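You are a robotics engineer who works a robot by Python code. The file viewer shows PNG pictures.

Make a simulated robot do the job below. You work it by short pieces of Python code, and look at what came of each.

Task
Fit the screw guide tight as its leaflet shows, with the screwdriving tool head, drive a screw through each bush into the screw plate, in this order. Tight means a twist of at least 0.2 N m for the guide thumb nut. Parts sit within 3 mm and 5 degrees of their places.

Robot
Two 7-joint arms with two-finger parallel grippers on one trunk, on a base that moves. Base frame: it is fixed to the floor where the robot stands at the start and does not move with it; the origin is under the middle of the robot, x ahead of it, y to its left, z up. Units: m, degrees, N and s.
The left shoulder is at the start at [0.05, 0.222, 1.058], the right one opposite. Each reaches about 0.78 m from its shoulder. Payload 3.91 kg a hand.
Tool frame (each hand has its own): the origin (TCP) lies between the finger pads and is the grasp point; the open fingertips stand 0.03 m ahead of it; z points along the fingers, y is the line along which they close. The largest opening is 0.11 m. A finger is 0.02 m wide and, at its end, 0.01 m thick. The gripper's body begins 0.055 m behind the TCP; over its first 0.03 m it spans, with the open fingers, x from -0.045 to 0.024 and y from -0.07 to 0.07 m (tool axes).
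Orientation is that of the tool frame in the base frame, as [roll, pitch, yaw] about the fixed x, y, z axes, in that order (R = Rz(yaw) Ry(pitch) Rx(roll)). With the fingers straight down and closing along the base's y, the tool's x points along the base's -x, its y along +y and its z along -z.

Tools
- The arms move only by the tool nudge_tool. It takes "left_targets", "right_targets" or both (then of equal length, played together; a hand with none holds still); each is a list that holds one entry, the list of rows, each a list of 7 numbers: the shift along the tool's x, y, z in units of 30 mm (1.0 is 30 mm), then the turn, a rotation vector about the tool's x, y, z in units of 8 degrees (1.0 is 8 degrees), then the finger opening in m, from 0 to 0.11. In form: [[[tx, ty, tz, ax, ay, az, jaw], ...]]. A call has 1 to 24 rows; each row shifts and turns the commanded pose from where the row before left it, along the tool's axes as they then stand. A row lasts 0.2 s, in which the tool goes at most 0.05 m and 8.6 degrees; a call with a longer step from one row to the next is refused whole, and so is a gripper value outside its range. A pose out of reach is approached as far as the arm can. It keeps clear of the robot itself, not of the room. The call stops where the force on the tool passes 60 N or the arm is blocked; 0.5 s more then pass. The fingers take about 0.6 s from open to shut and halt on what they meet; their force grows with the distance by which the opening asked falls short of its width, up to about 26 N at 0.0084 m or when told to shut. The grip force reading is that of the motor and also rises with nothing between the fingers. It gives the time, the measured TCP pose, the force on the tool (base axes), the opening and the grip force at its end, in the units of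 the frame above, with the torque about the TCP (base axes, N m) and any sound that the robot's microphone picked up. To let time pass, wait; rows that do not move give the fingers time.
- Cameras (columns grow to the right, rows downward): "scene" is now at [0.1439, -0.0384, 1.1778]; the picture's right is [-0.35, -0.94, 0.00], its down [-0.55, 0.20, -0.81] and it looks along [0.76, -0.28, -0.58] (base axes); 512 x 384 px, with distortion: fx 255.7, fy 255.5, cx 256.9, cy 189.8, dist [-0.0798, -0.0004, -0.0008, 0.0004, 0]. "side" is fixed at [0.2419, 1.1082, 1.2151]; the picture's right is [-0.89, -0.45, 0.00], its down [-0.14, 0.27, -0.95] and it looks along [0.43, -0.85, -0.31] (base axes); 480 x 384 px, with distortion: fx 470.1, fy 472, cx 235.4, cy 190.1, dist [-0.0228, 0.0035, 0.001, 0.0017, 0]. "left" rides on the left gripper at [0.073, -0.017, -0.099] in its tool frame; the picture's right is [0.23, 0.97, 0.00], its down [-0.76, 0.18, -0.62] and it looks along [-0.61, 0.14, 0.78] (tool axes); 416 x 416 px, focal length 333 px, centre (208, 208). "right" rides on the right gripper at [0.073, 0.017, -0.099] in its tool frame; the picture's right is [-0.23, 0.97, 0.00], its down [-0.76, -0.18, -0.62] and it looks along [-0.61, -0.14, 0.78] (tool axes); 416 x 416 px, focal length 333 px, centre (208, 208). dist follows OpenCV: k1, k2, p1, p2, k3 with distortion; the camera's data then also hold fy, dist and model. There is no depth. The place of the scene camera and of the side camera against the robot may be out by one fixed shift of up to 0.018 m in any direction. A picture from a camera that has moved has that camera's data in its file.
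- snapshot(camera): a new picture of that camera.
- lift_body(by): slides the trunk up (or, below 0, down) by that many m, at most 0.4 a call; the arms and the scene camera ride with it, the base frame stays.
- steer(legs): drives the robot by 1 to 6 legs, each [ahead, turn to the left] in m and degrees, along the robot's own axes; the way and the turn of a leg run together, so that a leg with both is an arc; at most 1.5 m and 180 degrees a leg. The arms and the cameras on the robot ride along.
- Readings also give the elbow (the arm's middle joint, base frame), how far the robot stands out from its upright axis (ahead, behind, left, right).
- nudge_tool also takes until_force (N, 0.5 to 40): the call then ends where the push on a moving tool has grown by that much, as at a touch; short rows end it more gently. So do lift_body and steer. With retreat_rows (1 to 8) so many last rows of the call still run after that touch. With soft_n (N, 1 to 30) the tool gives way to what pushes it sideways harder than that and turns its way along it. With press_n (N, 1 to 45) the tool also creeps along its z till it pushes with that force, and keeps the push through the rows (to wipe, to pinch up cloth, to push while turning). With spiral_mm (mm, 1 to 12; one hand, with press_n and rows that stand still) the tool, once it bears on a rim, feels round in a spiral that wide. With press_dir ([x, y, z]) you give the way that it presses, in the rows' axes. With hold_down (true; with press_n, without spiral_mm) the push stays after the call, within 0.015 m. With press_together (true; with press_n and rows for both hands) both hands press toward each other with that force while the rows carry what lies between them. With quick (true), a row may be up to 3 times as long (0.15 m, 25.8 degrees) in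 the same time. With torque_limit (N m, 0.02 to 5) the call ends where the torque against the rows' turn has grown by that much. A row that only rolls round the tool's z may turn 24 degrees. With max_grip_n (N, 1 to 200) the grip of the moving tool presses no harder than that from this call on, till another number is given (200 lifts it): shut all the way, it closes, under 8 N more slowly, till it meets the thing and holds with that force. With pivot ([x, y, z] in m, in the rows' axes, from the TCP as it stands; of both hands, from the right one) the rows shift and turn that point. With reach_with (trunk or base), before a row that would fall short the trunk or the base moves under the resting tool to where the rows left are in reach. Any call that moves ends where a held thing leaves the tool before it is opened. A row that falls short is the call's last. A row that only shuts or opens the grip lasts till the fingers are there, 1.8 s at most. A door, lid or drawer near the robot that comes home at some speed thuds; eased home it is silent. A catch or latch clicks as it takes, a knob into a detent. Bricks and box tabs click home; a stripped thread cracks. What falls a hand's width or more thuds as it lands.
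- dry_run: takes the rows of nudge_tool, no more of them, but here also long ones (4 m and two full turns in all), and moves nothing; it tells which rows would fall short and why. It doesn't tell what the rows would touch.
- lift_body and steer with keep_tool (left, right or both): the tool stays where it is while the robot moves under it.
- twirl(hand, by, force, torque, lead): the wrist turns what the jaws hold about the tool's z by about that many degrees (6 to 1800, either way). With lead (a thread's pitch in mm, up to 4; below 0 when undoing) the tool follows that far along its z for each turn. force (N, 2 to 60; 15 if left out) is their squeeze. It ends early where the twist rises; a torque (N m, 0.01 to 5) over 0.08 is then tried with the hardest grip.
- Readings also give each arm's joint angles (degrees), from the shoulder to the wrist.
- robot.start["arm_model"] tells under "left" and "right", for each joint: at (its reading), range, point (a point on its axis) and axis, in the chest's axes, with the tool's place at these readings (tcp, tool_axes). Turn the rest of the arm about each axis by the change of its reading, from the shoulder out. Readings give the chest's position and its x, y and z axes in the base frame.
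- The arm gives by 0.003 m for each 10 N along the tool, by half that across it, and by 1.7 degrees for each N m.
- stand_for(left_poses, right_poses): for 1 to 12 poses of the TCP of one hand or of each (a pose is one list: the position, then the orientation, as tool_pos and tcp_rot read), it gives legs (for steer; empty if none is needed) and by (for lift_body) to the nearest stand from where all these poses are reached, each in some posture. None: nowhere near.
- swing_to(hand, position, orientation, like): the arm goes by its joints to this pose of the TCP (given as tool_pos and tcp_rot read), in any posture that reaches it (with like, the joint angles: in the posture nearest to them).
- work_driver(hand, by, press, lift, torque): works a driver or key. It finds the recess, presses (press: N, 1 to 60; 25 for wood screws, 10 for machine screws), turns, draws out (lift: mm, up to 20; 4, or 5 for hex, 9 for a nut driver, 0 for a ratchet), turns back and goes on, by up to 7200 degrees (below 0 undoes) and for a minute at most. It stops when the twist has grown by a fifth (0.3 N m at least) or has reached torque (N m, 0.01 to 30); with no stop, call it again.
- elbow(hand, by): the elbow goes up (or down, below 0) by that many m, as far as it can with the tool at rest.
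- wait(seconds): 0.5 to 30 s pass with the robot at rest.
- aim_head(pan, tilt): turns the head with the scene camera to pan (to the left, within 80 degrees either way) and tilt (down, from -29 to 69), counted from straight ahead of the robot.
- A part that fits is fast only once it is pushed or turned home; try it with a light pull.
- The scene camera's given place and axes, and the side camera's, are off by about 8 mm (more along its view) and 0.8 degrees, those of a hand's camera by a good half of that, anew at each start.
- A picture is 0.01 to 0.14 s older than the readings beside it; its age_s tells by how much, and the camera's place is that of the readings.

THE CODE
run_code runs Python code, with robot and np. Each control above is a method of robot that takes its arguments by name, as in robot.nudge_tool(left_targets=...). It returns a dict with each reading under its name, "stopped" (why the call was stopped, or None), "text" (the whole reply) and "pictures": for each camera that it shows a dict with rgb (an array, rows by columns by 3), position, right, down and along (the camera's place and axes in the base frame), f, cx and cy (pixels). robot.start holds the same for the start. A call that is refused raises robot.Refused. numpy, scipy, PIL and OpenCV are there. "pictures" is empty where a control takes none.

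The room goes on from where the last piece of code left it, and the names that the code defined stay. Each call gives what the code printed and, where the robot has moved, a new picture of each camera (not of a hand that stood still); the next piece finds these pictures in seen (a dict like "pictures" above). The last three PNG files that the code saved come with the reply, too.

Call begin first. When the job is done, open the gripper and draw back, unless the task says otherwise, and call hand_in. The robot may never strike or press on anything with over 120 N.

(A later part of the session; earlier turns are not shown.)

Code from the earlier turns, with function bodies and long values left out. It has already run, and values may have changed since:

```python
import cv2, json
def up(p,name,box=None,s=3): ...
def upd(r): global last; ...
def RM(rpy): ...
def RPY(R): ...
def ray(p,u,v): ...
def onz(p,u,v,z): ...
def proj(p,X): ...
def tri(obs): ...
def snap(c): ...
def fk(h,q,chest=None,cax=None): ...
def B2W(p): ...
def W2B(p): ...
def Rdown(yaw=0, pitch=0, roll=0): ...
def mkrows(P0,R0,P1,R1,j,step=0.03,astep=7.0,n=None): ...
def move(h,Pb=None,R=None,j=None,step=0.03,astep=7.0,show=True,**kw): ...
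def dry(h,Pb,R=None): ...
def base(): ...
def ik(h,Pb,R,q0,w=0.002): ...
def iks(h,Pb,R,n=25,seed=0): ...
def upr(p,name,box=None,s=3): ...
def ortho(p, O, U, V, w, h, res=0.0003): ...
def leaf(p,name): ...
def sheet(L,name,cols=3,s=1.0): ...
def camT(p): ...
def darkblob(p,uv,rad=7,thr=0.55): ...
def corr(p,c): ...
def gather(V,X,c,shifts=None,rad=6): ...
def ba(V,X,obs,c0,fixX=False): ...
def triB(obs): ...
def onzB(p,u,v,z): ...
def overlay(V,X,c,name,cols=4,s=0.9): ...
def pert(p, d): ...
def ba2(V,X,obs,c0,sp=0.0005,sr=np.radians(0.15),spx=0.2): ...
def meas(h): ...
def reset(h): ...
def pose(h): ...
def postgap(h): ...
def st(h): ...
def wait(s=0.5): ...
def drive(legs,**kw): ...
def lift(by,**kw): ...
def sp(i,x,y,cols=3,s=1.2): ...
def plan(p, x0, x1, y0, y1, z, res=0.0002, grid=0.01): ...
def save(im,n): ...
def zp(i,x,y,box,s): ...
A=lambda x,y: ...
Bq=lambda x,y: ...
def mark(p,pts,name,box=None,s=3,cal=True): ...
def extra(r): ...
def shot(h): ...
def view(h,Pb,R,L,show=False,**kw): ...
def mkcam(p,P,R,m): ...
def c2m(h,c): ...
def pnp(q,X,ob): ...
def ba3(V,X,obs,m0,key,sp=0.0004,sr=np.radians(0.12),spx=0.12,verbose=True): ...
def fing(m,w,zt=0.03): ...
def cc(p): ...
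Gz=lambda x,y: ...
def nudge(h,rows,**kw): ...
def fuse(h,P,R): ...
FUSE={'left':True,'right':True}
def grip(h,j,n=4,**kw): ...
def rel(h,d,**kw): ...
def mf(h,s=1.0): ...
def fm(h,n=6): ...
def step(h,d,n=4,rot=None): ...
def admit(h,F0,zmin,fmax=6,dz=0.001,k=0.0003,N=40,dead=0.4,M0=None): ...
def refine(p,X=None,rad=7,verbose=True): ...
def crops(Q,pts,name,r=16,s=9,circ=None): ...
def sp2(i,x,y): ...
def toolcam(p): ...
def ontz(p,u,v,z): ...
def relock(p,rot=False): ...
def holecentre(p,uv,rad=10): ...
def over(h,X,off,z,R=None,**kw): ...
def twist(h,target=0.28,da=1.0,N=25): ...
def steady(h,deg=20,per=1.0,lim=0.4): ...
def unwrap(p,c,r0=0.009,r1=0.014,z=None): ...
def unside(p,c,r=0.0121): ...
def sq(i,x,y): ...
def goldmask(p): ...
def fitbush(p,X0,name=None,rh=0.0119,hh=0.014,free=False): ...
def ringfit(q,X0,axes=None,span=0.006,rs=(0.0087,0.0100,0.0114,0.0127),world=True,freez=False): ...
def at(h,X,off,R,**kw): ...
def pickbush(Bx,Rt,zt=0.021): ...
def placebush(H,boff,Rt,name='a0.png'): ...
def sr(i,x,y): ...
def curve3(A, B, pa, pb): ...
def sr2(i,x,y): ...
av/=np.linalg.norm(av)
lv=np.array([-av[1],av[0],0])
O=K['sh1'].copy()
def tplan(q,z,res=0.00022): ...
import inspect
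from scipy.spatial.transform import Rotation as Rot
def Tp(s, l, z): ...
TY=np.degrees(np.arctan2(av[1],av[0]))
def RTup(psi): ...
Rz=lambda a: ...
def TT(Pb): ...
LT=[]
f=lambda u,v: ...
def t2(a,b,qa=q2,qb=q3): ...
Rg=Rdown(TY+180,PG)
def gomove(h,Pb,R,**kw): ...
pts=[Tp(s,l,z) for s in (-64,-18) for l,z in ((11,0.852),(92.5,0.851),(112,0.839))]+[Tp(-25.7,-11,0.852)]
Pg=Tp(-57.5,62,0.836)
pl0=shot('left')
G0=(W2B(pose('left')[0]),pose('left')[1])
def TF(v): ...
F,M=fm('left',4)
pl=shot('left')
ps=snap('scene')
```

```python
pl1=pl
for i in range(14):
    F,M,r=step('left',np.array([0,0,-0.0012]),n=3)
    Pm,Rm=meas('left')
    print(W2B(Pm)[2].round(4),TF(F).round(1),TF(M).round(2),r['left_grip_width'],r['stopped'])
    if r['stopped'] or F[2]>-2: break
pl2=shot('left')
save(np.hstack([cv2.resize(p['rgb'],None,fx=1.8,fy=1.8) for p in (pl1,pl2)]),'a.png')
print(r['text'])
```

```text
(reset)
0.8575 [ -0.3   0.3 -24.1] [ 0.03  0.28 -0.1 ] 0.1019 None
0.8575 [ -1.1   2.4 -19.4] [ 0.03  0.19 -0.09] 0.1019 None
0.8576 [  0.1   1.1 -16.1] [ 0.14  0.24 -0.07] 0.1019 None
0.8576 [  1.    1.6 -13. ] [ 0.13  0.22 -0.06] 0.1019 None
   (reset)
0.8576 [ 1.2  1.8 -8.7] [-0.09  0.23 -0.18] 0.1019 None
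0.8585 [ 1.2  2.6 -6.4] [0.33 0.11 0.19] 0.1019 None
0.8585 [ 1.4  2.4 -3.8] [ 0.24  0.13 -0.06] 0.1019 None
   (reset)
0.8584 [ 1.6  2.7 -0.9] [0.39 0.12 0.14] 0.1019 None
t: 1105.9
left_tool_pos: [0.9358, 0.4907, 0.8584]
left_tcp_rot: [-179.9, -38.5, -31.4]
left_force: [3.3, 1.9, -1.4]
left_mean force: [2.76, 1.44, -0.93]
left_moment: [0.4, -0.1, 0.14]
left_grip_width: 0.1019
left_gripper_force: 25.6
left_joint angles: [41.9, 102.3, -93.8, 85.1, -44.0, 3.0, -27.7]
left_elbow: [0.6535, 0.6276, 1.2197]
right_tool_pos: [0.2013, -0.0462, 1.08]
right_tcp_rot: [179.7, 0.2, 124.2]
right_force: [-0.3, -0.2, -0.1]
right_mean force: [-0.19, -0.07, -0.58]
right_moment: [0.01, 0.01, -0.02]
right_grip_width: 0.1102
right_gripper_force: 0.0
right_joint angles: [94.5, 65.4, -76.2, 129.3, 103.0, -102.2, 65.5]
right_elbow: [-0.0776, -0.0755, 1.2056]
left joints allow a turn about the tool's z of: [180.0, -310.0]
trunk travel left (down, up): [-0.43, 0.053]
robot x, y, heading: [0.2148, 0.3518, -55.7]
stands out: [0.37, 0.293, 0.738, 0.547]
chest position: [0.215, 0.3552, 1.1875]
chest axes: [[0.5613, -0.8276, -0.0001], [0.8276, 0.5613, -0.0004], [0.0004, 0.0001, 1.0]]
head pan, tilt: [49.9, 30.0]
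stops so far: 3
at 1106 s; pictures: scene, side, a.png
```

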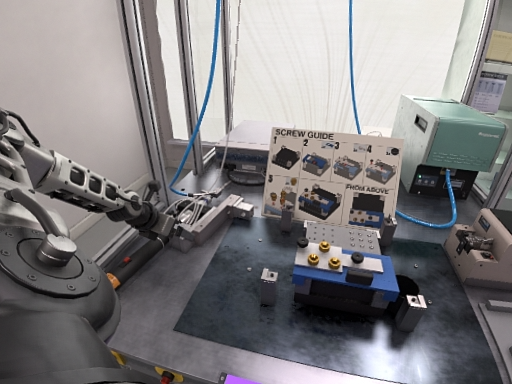

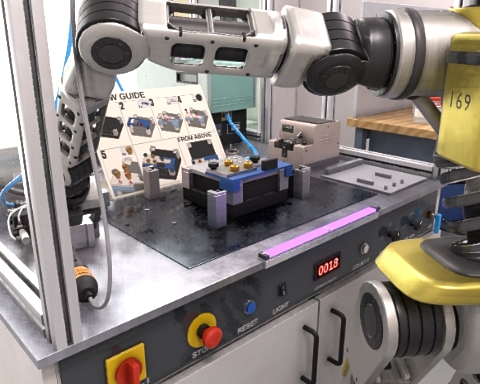

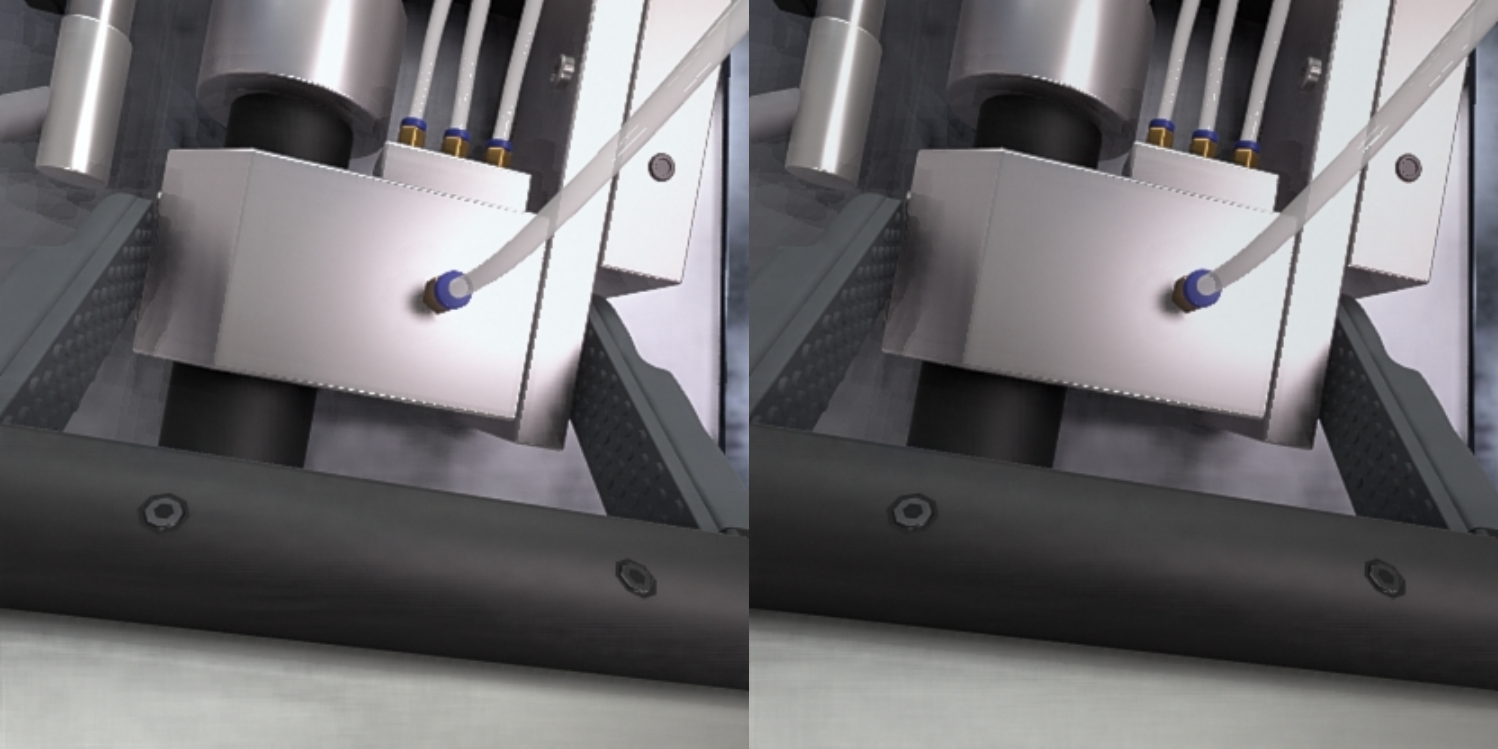

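```python
grip('left',0.11,n=4)
wait();reset('left')
gomove('left',Tp(-57.5,62,0.905),Rg,step=0.008)
gomove('left',Tp(-100,80,0.91),Rdown(TY+180,-20),step=0.012,astep=4,j=0.065)
gomove('left',Tp(-125,86,0.895),Rdown(TY+180,-10),step=0.012,astep=4)
wait();pl=shot('left')
pts=[Tp(s,l,z) for s in (-64,-18) for l,z in ((11,0.852),(92.5,0.851),(112,0.839))]+[Tp(s,l,0.827) for s in (-100,-125,-150) for l in (67,105)]
mark(pl,pts,'a.png',s=2.5)
```

```text
left B [0.7022 0.7896 0.8584] meas-est [-3.   0.5 -1.2] z [ 0.612 -0.114 -0.783] yaw 169.34 F [-0.4 -1.1 -0.3] M [-0.03  0.01  0.01] w 0.1099 gf 0.2 q [45, 102, -97, 84, -43, 3, -29] gap 0.074 stop None
   (reset)
left B [0.7061 0.7863 0.8965] meas-est [0. 0. 0.] z [ 0.607 -0.111 -0.787] yaw 169.54 F [-0.5  0.4 -0.2] M [ 0.01 -0.01 -0.02] w 0.1099 gf 0.0 q [27, 107, -79, 88, -46, 5, -21] gap 0.08 stop None
   elbow [0.388 0.818 1.248]
left B [0.6638 0.8141 0.9106] meas-est [-0.1  0.   0.6] z [ 0.337 -0.06  -0.94 ] yaw 169.65 F [-0.3  0.2  0.4] M [-0.01 -0.    0.02] w 0.0643 gf 0.0 q [18, 113, -70, 87, -47, 26, -17] gap 0.086 stop None
   elbow [0.389 0.806 1.285]
left B [0.6399 0.8247 0.8948] meas-est [-1.   0.3 -0.3] z [ 0.171 -0.032 -0.985] yaw 169.63 F [0.3 0.  0.8] M [-0.    0.01  0.01] w 0.0643 gf 0.1 q [14, 111, -68, 83, -48, 35, -16] gap 0.087 stop None
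   elbow [0.396 0.802 1.276]
at 1114 s; pictures: scene, left, side, a.png
```

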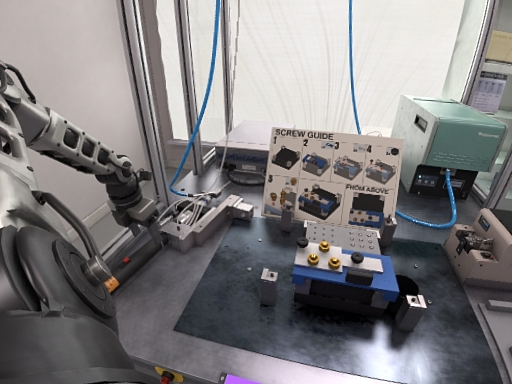

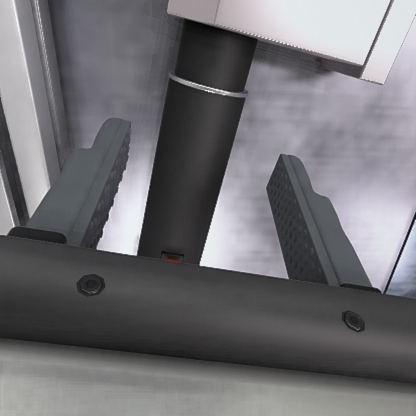

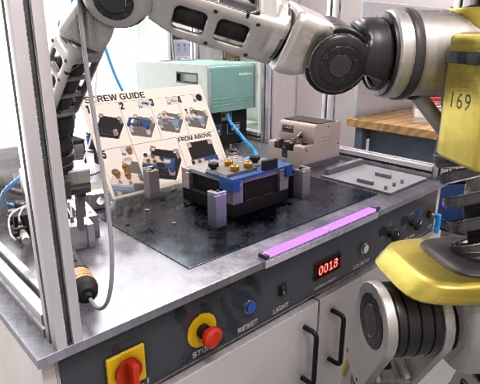

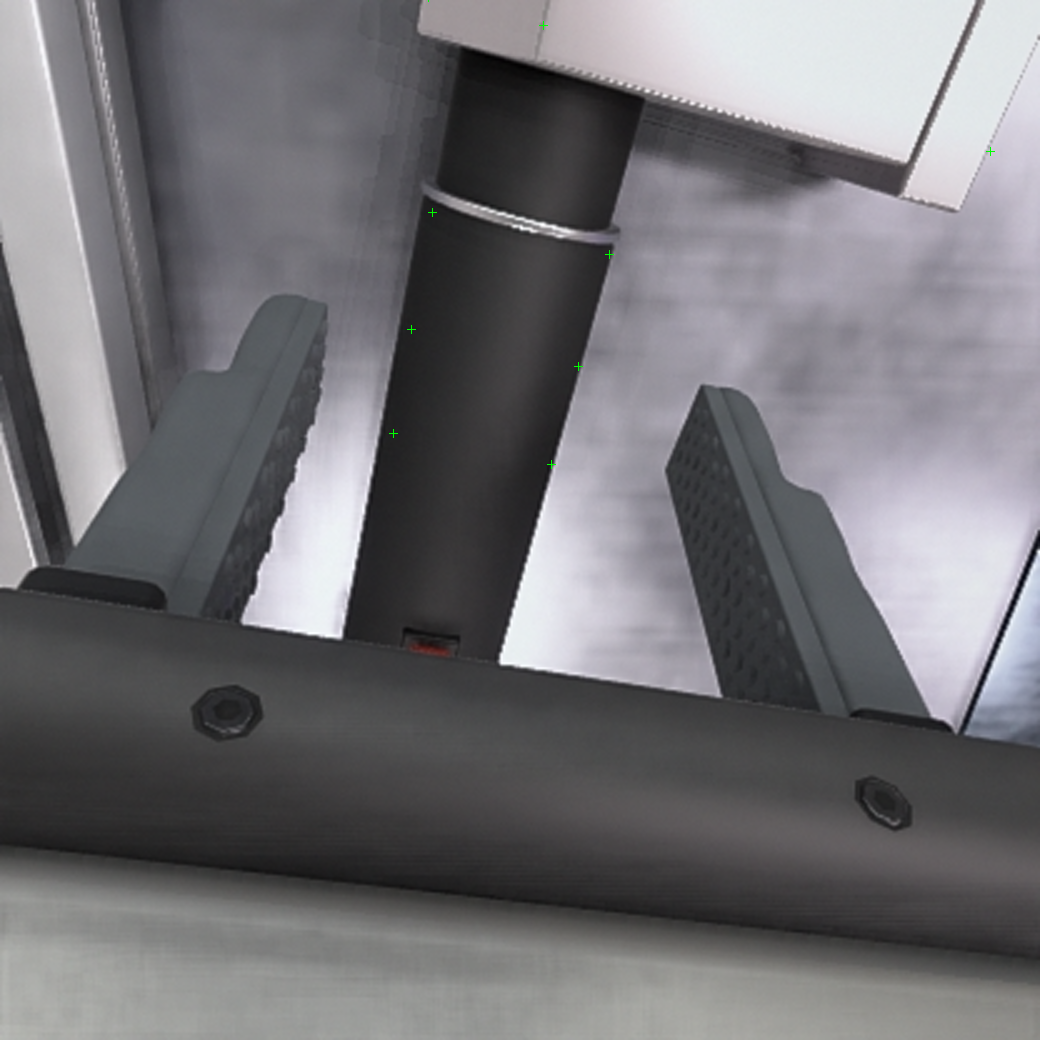

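```python
Rd=Rdown(TY+180,-10)
r=gomove('left',Tp(-125,87,0.838),Rd,step=0.005,j=0.056,until_force=4)
assert not r['stopped']
grip('left',0.0,n=5,max_grip_n=200)
print(fm('left',2))
FUSE['left']=False
pl0=shot('left');G0=(W2B(pose('left')[0]),pose('left')[1])
for i in range(12):
    F,M,r=step('left',np.array([0,0,0.0012]),n=3)
    Pm,Rm=meas('left')
    print(W2B(Pm)[2].round(4),TF(F).round(1),TF(M).round(2),r['left_grip_width'],r['stopped'])
    if r['stopped'] or abs(F[2])>38 or W2B(Pm)[2]>0.847: break
F,M=fm('left',4);print(TF(F),TF(M))
pl=shot('left')
save(np.hstack([cv2.resize(p['rgb'],None,fx=1.8,fy=1.8) for p in (pl0,pl)]),'a.png')
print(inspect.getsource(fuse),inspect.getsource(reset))
```

```text
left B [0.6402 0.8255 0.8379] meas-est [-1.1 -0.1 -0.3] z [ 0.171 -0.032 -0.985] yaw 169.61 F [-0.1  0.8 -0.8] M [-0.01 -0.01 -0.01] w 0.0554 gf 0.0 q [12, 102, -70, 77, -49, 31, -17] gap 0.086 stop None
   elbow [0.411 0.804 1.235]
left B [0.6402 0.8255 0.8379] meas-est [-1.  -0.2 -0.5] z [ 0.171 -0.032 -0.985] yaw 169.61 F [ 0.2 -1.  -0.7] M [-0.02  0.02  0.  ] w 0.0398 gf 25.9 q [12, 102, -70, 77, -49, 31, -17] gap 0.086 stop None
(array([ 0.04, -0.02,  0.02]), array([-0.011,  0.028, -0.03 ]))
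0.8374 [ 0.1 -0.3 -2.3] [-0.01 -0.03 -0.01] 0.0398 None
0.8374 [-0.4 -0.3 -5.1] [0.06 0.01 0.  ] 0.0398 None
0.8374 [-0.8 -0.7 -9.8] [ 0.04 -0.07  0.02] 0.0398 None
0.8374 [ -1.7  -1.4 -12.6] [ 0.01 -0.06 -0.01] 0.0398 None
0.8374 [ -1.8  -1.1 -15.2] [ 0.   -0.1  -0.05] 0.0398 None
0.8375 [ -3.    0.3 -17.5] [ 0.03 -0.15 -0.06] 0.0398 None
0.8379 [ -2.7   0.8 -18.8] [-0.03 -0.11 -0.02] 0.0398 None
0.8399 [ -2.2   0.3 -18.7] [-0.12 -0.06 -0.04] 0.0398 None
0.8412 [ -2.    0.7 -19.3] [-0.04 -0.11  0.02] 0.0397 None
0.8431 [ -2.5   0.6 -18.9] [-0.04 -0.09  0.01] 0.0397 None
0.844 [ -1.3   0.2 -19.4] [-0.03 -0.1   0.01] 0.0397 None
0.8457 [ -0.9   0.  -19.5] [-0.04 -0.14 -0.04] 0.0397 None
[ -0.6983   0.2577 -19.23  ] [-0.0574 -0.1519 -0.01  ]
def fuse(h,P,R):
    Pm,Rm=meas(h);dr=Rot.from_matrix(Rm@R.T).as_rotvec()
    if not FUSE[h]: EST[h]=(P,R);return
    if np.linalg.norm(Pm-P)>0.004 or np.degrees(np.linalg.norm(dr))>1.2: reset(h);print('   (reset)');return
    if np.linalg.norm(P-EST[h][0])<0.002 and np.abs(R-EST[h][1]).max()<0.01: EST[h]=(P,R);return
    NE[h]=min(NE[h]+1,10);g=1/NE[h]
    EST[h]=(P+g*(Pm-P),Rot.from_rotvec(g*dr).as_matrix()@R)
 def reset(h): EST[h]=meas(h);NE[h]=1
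at 1132 s; pictures: scene, left, side, a.png
```

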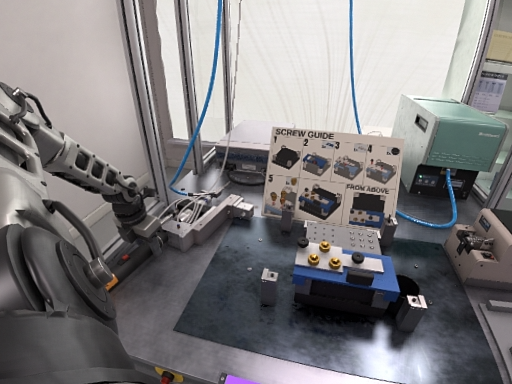

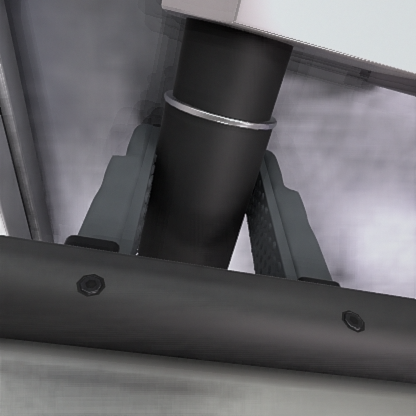

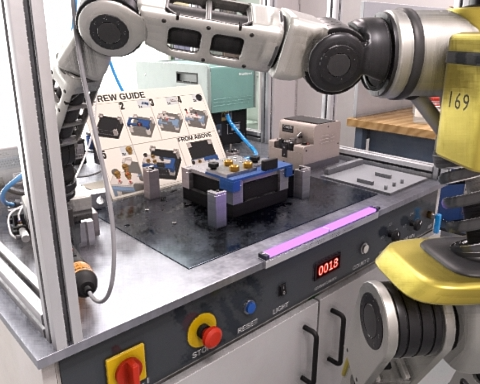

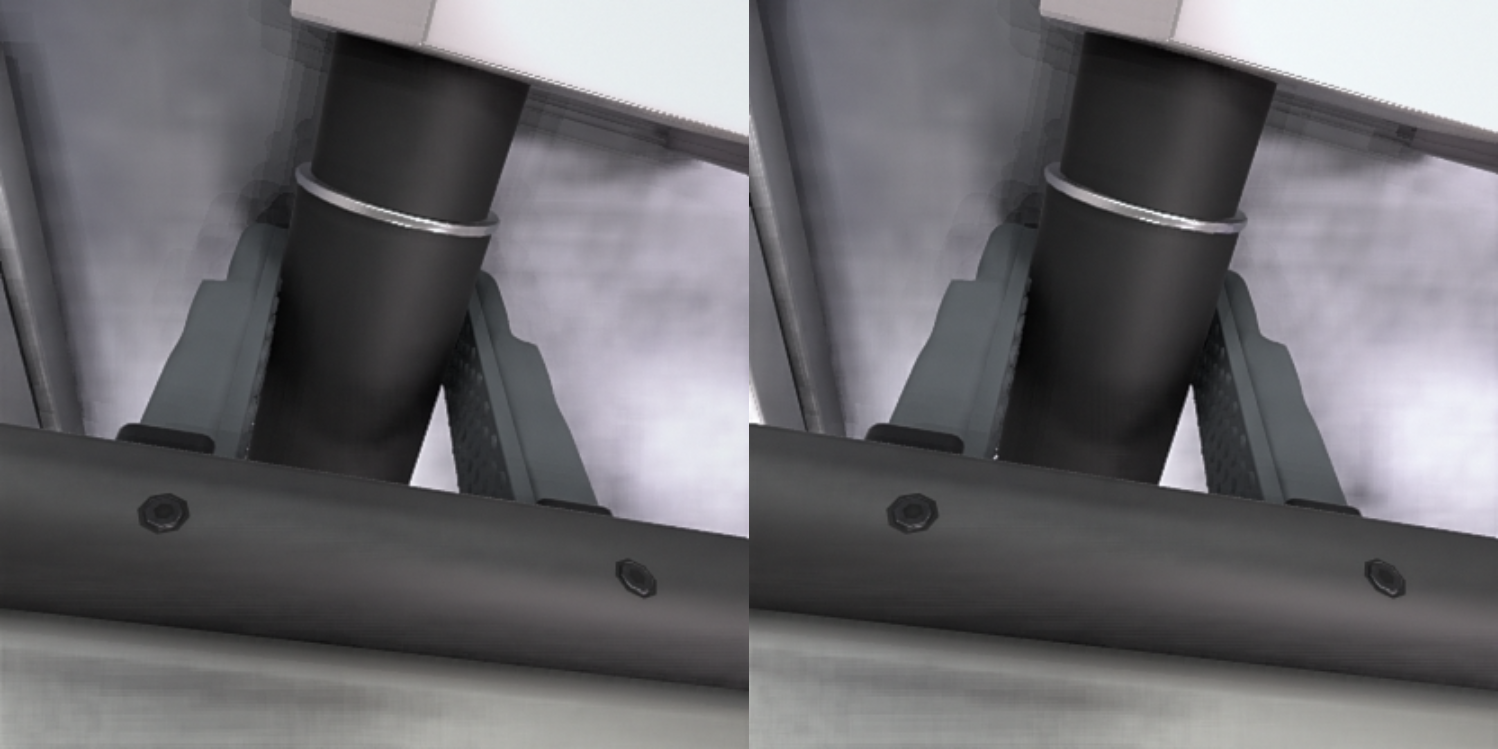

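```python
for i in range(30):
    F,M,r=step('left',np.array([0,0,-0.0013]),n=3)
    Pm,Rm=meas('left')
    print(W2B(pose('left')[0])[2].round(4),W2B(Pm)[2].round(4),TF(F).round(1),TF(M).round(2),r['left_grip_width'],r['stopped'])
    if r['stopped'] or F[2]>40 or W2B(Pm)[2]<0.8352: break
pl=shot('left')
save(np.hstack([cv2.resize(p['rgb'],None,fx=1.8,fy=1.8) for p in (pl0,pl)]),'a.png')
for i in range(20):
    F,M,r=step('left',np.array([0,0,0.002]),n=2)
    if F[2]<4: break
print(F);st('left')
```

```text
0.851 0.843 [ -1.6   0.3 -18.9] [-0.07 -0.19  0.  ] 0.0397 None
0.8497 0.8416 [ -1.7   0.4 -19.1] [-0.09 -0.18  0.  ] 0.0397 None
0.8484 0.8402 [ -1.9   0.3 -19. ] [-0.12 -0.19  0.01] 0.0397 None
0.8471 0.8389 [ -1.2   0.4 -18.5] [-0.07 -0.18 -0.04] 0.0397 None
0.8458 0.8386 [ -1.6   0.2 -18.6] [ 0.05 -0.1  -0.06] 0.0397 None
0.8445 0.8383 [ -1.1   0.2 -16.9] [-0.06 -0.14 -0.03] 0.0397 None
0.8432 0.8383 [ -1.7   1.4 -14. ] [ 0.03 -0.1  -0.06] 0.0397 None
0.8419 0.8384 [ -1.8   1.9 -11.7] [-0.03 -0.12 -0.04] 0.0397 None
0.8406 0.8384 [-4.2  0.9 -7.9] [0.38 0.02 0.12] 0.0398 None
0.8393 0.8386 [-4.4 -0.2 -4.8] [-0.42  0.02 -0.27] 0.0397 None
0.838 0.8386 [-5.  -0.8 -2.1] [0.48 0.04 0.12] 0.0398 None
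0.8367 0.8386 [-3.6  0.2 -0.3] [-0.05  0.09 -0.01] 0.0397 None
0.8354 0.8384 [-3.4 -0.3  1.4] [-0.18  0.02 -0.06] 0.0398 None
0.8341 0.8383 [-4.  -0.5  3. ] [ 0.15  0.09 -0.01] 0.0398 None
0.8328 0.8381 [-4.6 -0.7  4.9] [-0.16  0.08 -0.05] 0.0397 None
0.8315 0.8376 [-4.8 -1.1  8.5] [ 0.08  0.14 -0.01] 0.0397 None
0.8302 0.8375 [-5.1 -1.2 10.7] [-0.13  0.11 -0.08] 0.0397 None
0.8289 0.8375 [-6.2 -1.4 12.5] [ 0.04  0.18 -0.03] 0.0397 None
0.8276 0.8374 [-6.2 -1.7 13.9] [0.16 0.22 0.06] 0.0397 None
0.8263 0.8374 [-6.7 -2.  16.5] [0.1  0.22 0.01] 0.0397 None
0.825 0.8374 [-7.2 -2.2 18.5] [-0.07  0.2  -0.09] 0.0397 None
0.8237 0.8374 [-8.1 -2.7 21.7] [-0.05  0.22 -0.07] 0.0397 None
0.8224 0.8373 [-8.1 -3.  23.3] [-0.1   0.28 -0.06] 0.0397 None
0.8211 0.8362 [-7.6 -3.7 23.9] [-0.08  0.29 -0.04] 0.0397 None
0.8198 0.8349 [-6.6 -3.5 22.5] [-0.07  0.21 -0.09] 0.0397 None
[-0.1698 -0.513   2.2   ]
left B [0.6402 0.8255 0.8318] meas-est [2.  0.7 3. ] z [ 0.171 -0.032 -0.985] yaw 169.61 F [ 0.6 -1.   3.1] M [ 0.31 -0.05  0.04] w 0.0397 gf 26.1 q [12, 101, -69, 77, -50, 31, -17] gap 0.088 stop None
at 1159 s; pictures: scene, left, side, a.png
```

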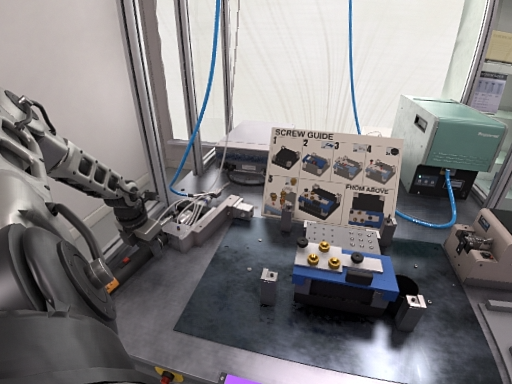

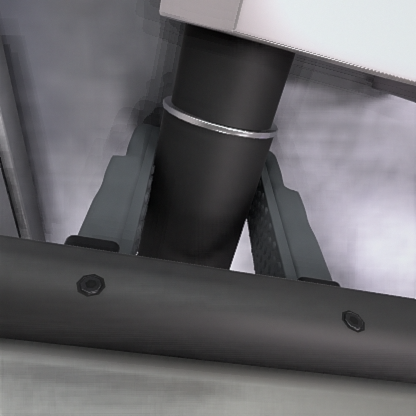

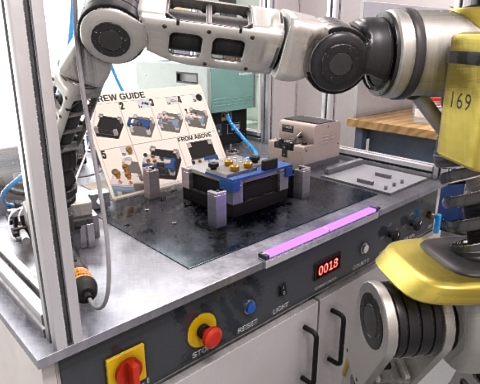

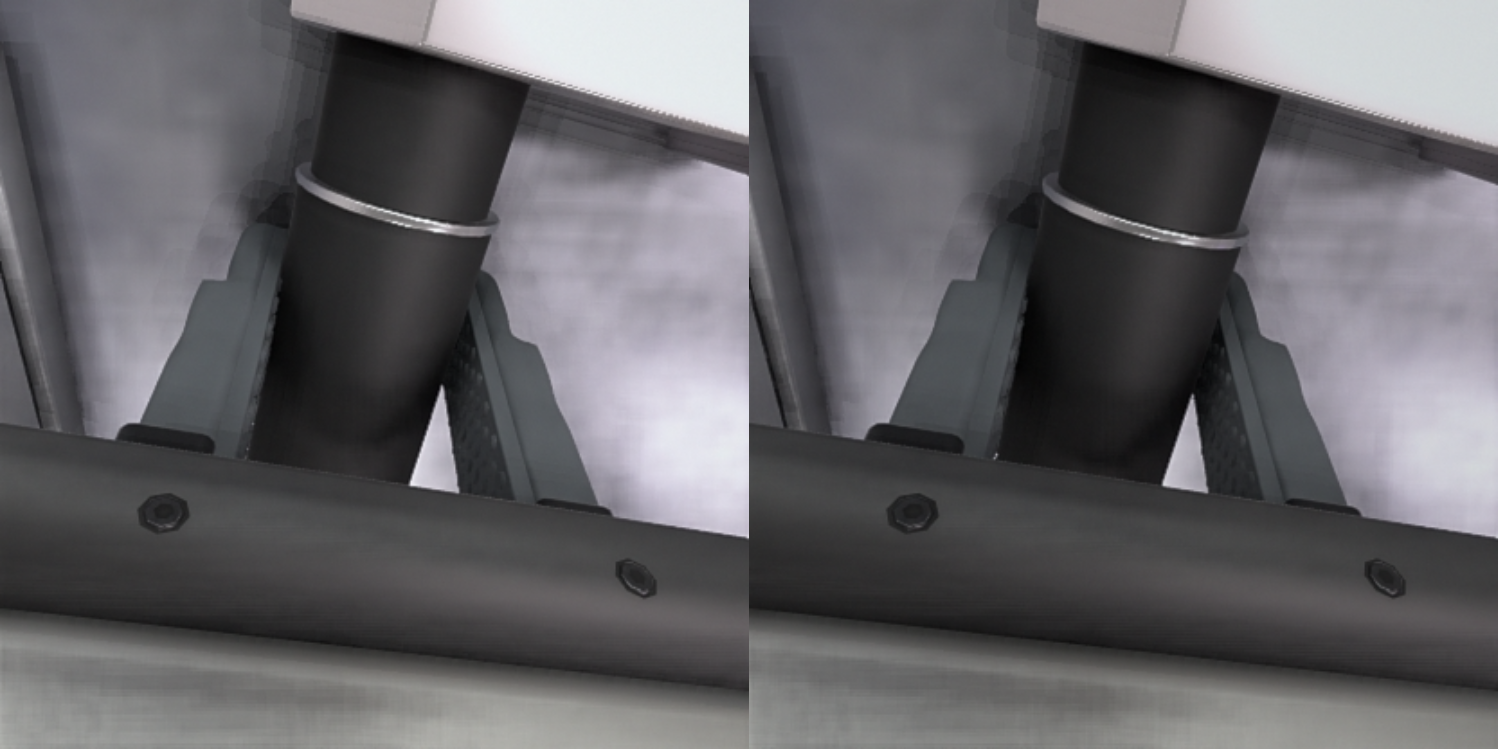

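```python
grip('left',0.056,n=4);wait();FUSE['left']=True;reset('left')
gomove('left',Tp(-110,87,0.89),Rdown(TY+180,0),step=0.01,astep=3)
wait();pl=shot('left');q=cc(pl)
save(tplan(q,0.827)[:,:700],'a.png')
save(cv2.resize(pl['rgb'],None,fx=2.5,fy=2.5,interpolation=cv2.INTER_CUBIC),'b.png')
```

```text
left B [0.6402 0.8255 0.8318] meas-est [-1.2  0.2  0.9] z [ 0.171 -0.032 -0.985] yaw 169.61 F [-1.6 -0.9 -0.4] M [0.01 0.   0.01] w 0.0555 gf 0.1 q [12, 101, -69, 77, -50, 31, -17] gap 0.088 stop None
left B [0.6552 0.823  0.8895] meas-est [-0.   0.2 -0.4] z [-0.002 -0.001 -1.   ] yaw 169.62 F [-0.2  0.7  0.5] M [ 0.01  0.   -0.01] w 0.0555 gf 0.0 q [10, 102, -55, 71, -58, 55, -11] gap 0.093 stop None
   elbow [0.42  0.801 1.235]
at 1163 s; pictures: scene, left, side, a.png, b.png
```

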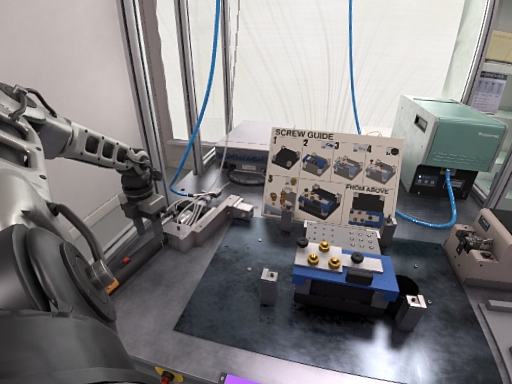

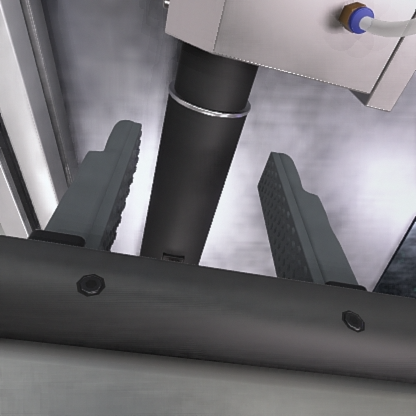

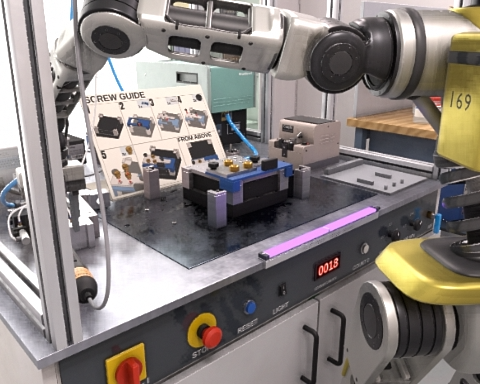

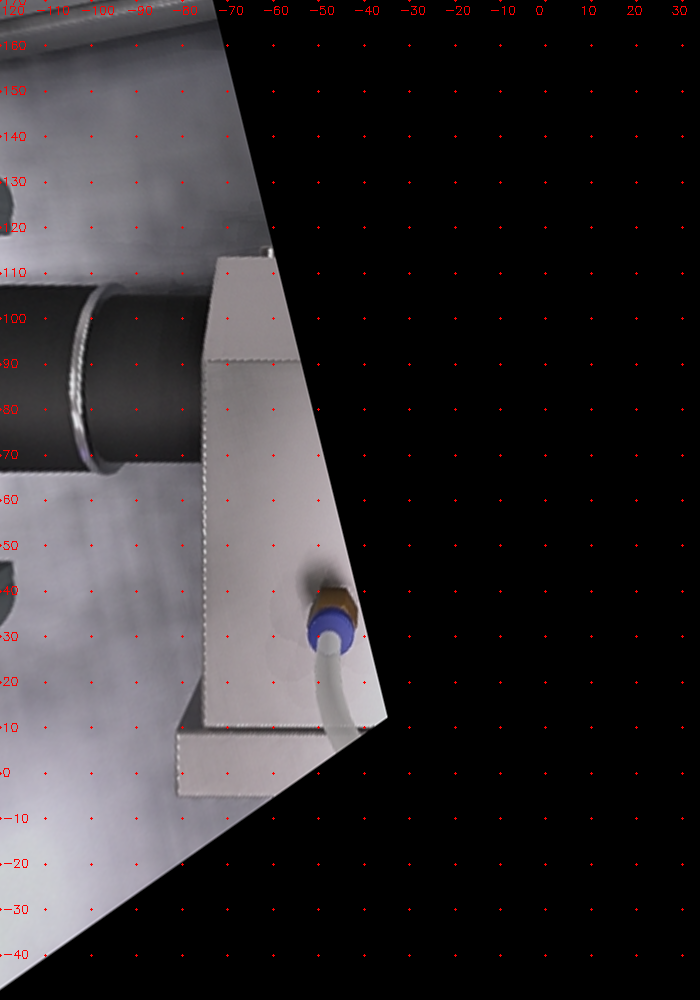

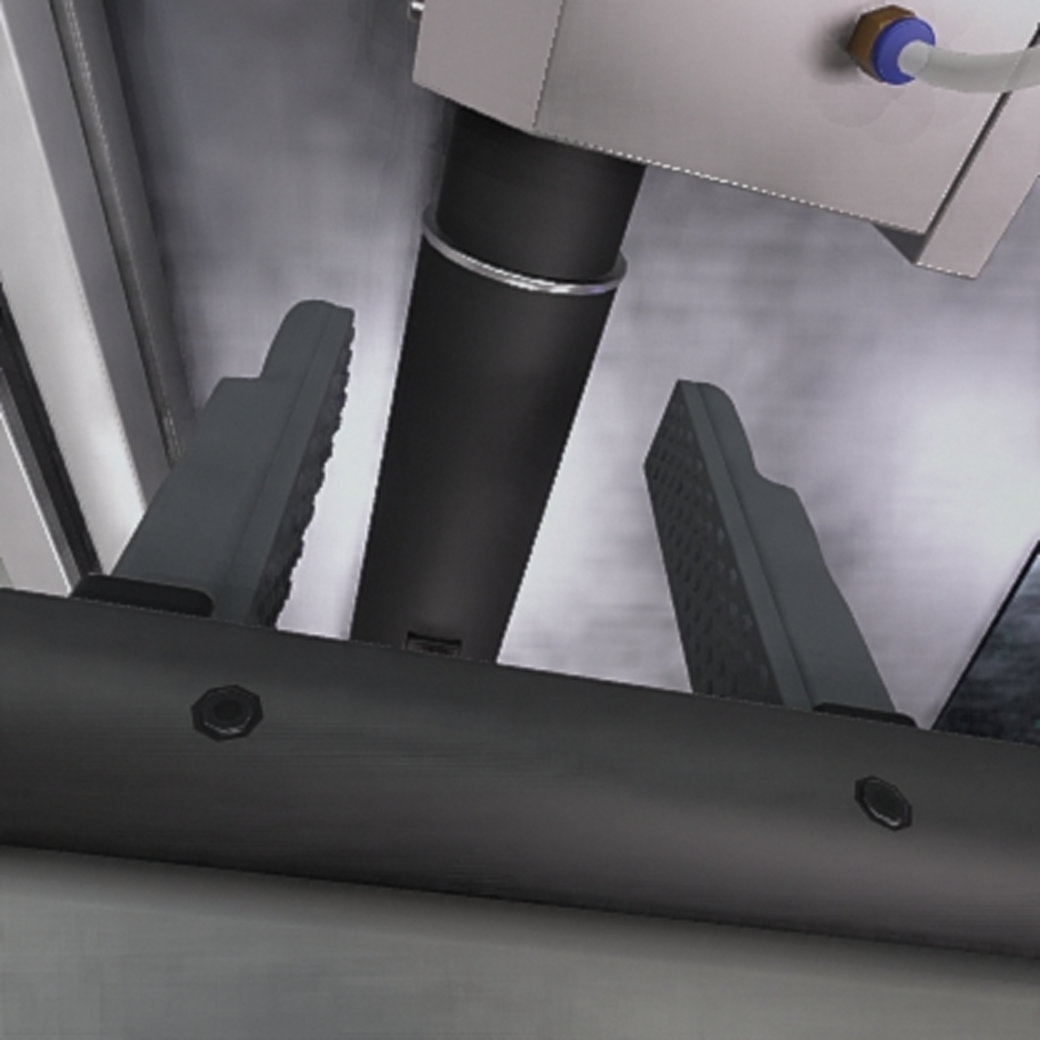

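```python
R0d=Rdown(TY+180,0)
gomove('left',Tp(-82,87,0.889),R0d,step=0.01)
r=gomove('left',Tp(-82,87,0.84),R0d,step=0.005,until_force=4)
assert not r['stopped']
grip('left',0.0,n=5);grip('left',0.056,n=3)
r=gomove('left',Tp(-96,87,0.84),R0d,step=0.005,until_force=4)
grip('left',0.0,n=5);grip('left',0.056,n=3)
r=gomove('left',Tp(-112,87,0.84),R0d,step=0.005,until_force=4)
grip('left',0.0,n=5);grip('left',0.056,n=3)
gomove('left',Tp(-100,87,0.91),R0d,step=0.01)
```

```text
left B [0.6834 0.8174 0.8884] meas-est [ 1.1 -0.6 -1.1] z [ 0.001 -0.    -1.   ] yaw 169.57 F [ 0.1 -0.1 -0.1] M [ 0.01 -0.02  0.  ] w 0.0555 gf 0.0 q [10, 95, -46, 63, -67, 62, -10] gap 0.096 stop None
   elbow [0.426 0.799 1.205]
left B [0.6828 0.8176 0.8401] meas-est [ 0.1 -0.4  0.2] z [ 0.001 -0.    -1.   ] yaw 169.54 F [ 0.7  0.1 -0.1] M [ 0.02 -0.03  0.  ] w 0.0555 gf 0.1 q [10, 88, -45, 58, -71, 59, -11] gap 0.101 stop None
   elbow [0.429 0.797 1.167]
left B [0.6828 0.8176 0.8401] meas-est [2.  1.  0.2] z [ 0.001 -0.    -1.   ] yaw 169.54 F [-0.7  2.3 -0.1] M [-0.02 -0.01  0.03] w 0.0379 gf 25.7 q [10, 88, -45, 58, -71, 59, -11] gap 0.101 stop None
left B [0.6828 0.8176 0.8401] meas-est [ 1.2 -1.3  0.4] z [ 0.001 -0.    -1.   ] yaw 169.54 F [ 0.2  0.5 -0.8] M [0.01 0.   0.  ] w 0.0555 gf 0.0 q [10, 88, -45, 58, -71, 59, -11] gap 0.101 stop None
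left B [0.6688 0.82   0.8399] meas-est [-1.  -1.  -0.3] z [ 0.001  0.    -1.   ] yaw 169.52 F [ 0.4  0.6 -0.2] M [0.03 0.01 0.  ] w 0.0555 gf 0.1 q [7, 92, -48, 63, -65, 54, -11] gap 0.097 stop None
   elbow [0.427 0.798 1.19 ]
left B [0.6688 0.82   0.8399] meas-est [ 0.4 -0.1 -0.1] z [ 0.001  0.    -1.   ] yaw 169.52 F [ 0.   2.8 -0.2] M [-0.    0.03  0.02] w 0.0383 gf 26.0 q [7, 92, -48, 62, -66, 55, -11] gap 0.097 stop None
left B [0.6688 0.82   0.8399] meas-est [ 0.4 -2.  -0.7] z [ 0.001  0.    -1.   ] yaw 169.52 F [-0.5  0.   0. ] M [ 0.04 -0.01  0.  ] w 0.0566 gf 0.0 q [7, 92, -48, 62, -66, 55, -11] gap 0.098 stop None
left B [0.6535 0.8231 0.84  ] meas-est [ 0.9 -0.4 -0.2] z [-0.     0.001 -1.   ] yaw 169.55 F [-0.4 -0.5 -0.4] M [-0.01 -0.    0.01] w 0.0566 gf 0.1 q [5, 96, -52, 67, -61, 51, -12] gap 0.095 stop None
   elbow [0.422 0.798 1.204]
left B [0.6535 0.8231 0.84  ] meas-est [ 0.6 -0.4 -0.4] z [-0.     0.001 -1.   ] yaw 169.55 F [ 0.8 -0.7 -0.6] M [-0.06 -0.07  0.  ] w 0.039 gf 25.7 q [5, 96, -52, 67, -60, 50, -12] gap 0.095 stop None
left B [0.6535 0.8231 0.84  ] meas-est [ 0.6 -0.4 -0.4] z [-0.     0.001 -1.   ] yaw 169.55 F [ 0.3 -0.1  0.4] M [-0.01  0.01  0.01] w 0.0559 gf 0.0 q [5, 96, -52, 67, -60, 50, -12] gap 0.095 stop None
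left B [0.6653 0.8208 0.9101] meas-est [ 1.1 -1.1  0.3] z [ 0.001  0.    -1.   ] yaw 169.53 F [-0.   0.3 -0.2] M [-0.    0.01 -0.01] w 0.0559 gf 0.1 q [7, 104, -50, 70, -57, 57, -11] gap 0.096 stop None
   elbow [0.418 0.799 1.247]
at 1178 s; pictures: scene, left, side
```

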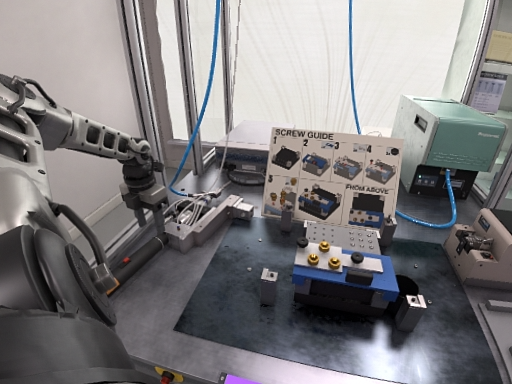

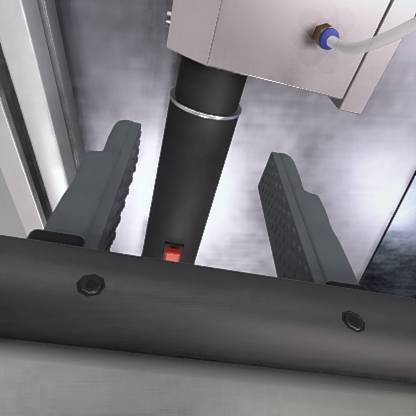

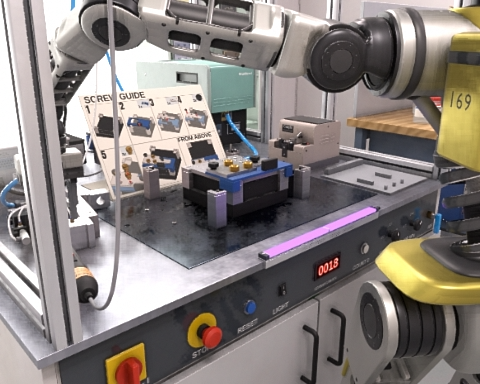

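```python
gomove('left',Tp(-60,50,0.97),Rdown(TY+180,-15),step=0.02,j=0.11)
LF=[]
view('left',Tp(110,-10,0.96),Rdown(TY+180,-35),LF,show=True)
view('left',Tp(130,-50,0.96),Rdown(TY+180,-40),LF,show=True)
def tplan2(q,z,s0,s1,l0,l1,res=0.00025):
    o=O+s0/1000*av+l1/1000*lv;o[2]=z
    im=ortho(q,o,av,-lv,(s1-s0)/1000,(l1-l0)/1000,res).copy()
    for s_ in np.arange(s0,s1,10):
        for l_ in np.arange(l0,l1+1,10): cv2.circle(im,(int(round((s_-s0)/1000/res)),int(round((l1-l_)/1000/res))),1,(255,0,0),-1)
        cv2.putText(im,'%d'%s_,(int((s_-s0)/1000/res)-10,14),0,0.4,(255,0,0),1)
    for l_ in np.arange(l0,l1+1,10): cv2.putText(im,'%d'%l_,(2,int((l1-l_)/1000/res)+4),0,0.4,(255,0,0),1)
    return im
save(tplan2(cc(LF[0]),0.851,40,280,-110,130),'a.png')
save(tplan2(cc(LF[1]),0.851,40,280,-130,110),'b.png')
save(tplan2(cc(LT[0]),0.827,60,330,-60,180),'c.png')
```

```text
left B [0.6979 0.7773 0.9701] meas-est [ 1.2 -0.4  0.9] z [ 0.254 -0.047 -0.966] yaw 169.54 F [0.5 0.1 0. ] M [ 0.01 -0.01  0.  ] w 0.1099 gf 0.0 q [12, 113, -51, 83, -56, 44, -5] gap 0.1 stop None
   elbow [0.396 0.795 1.293]
left B [0.854  0.6876 0.96  ] meas-est [ 0.1  0.  -0.5] z [ 0.564 -0.104 -0.819] yaw 169.54 F [-4.5  3.7 -1.3] M [-0.17 -0.25 -0.13] w 0.1099 gf 0.1 q [30, 70, -17, 59, -112, 58, 1] gap 0.146 stop None
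left B [0.8664 0.6447 0.9603] meas-est [-0.2  0.3  3.1] z [ 0.633 -0.118 -0.765] yaw 169.54 F [-4.5  5.   4.1] M [-0.34 -0.23 -0.19] w 0.1099 gf 0.1 q [32, 67, -18, 63, -118, 54, 8] gap 0.158 stop None
at 1183 s; pictures: scene, left, side, a.png, b.png, c.png
```

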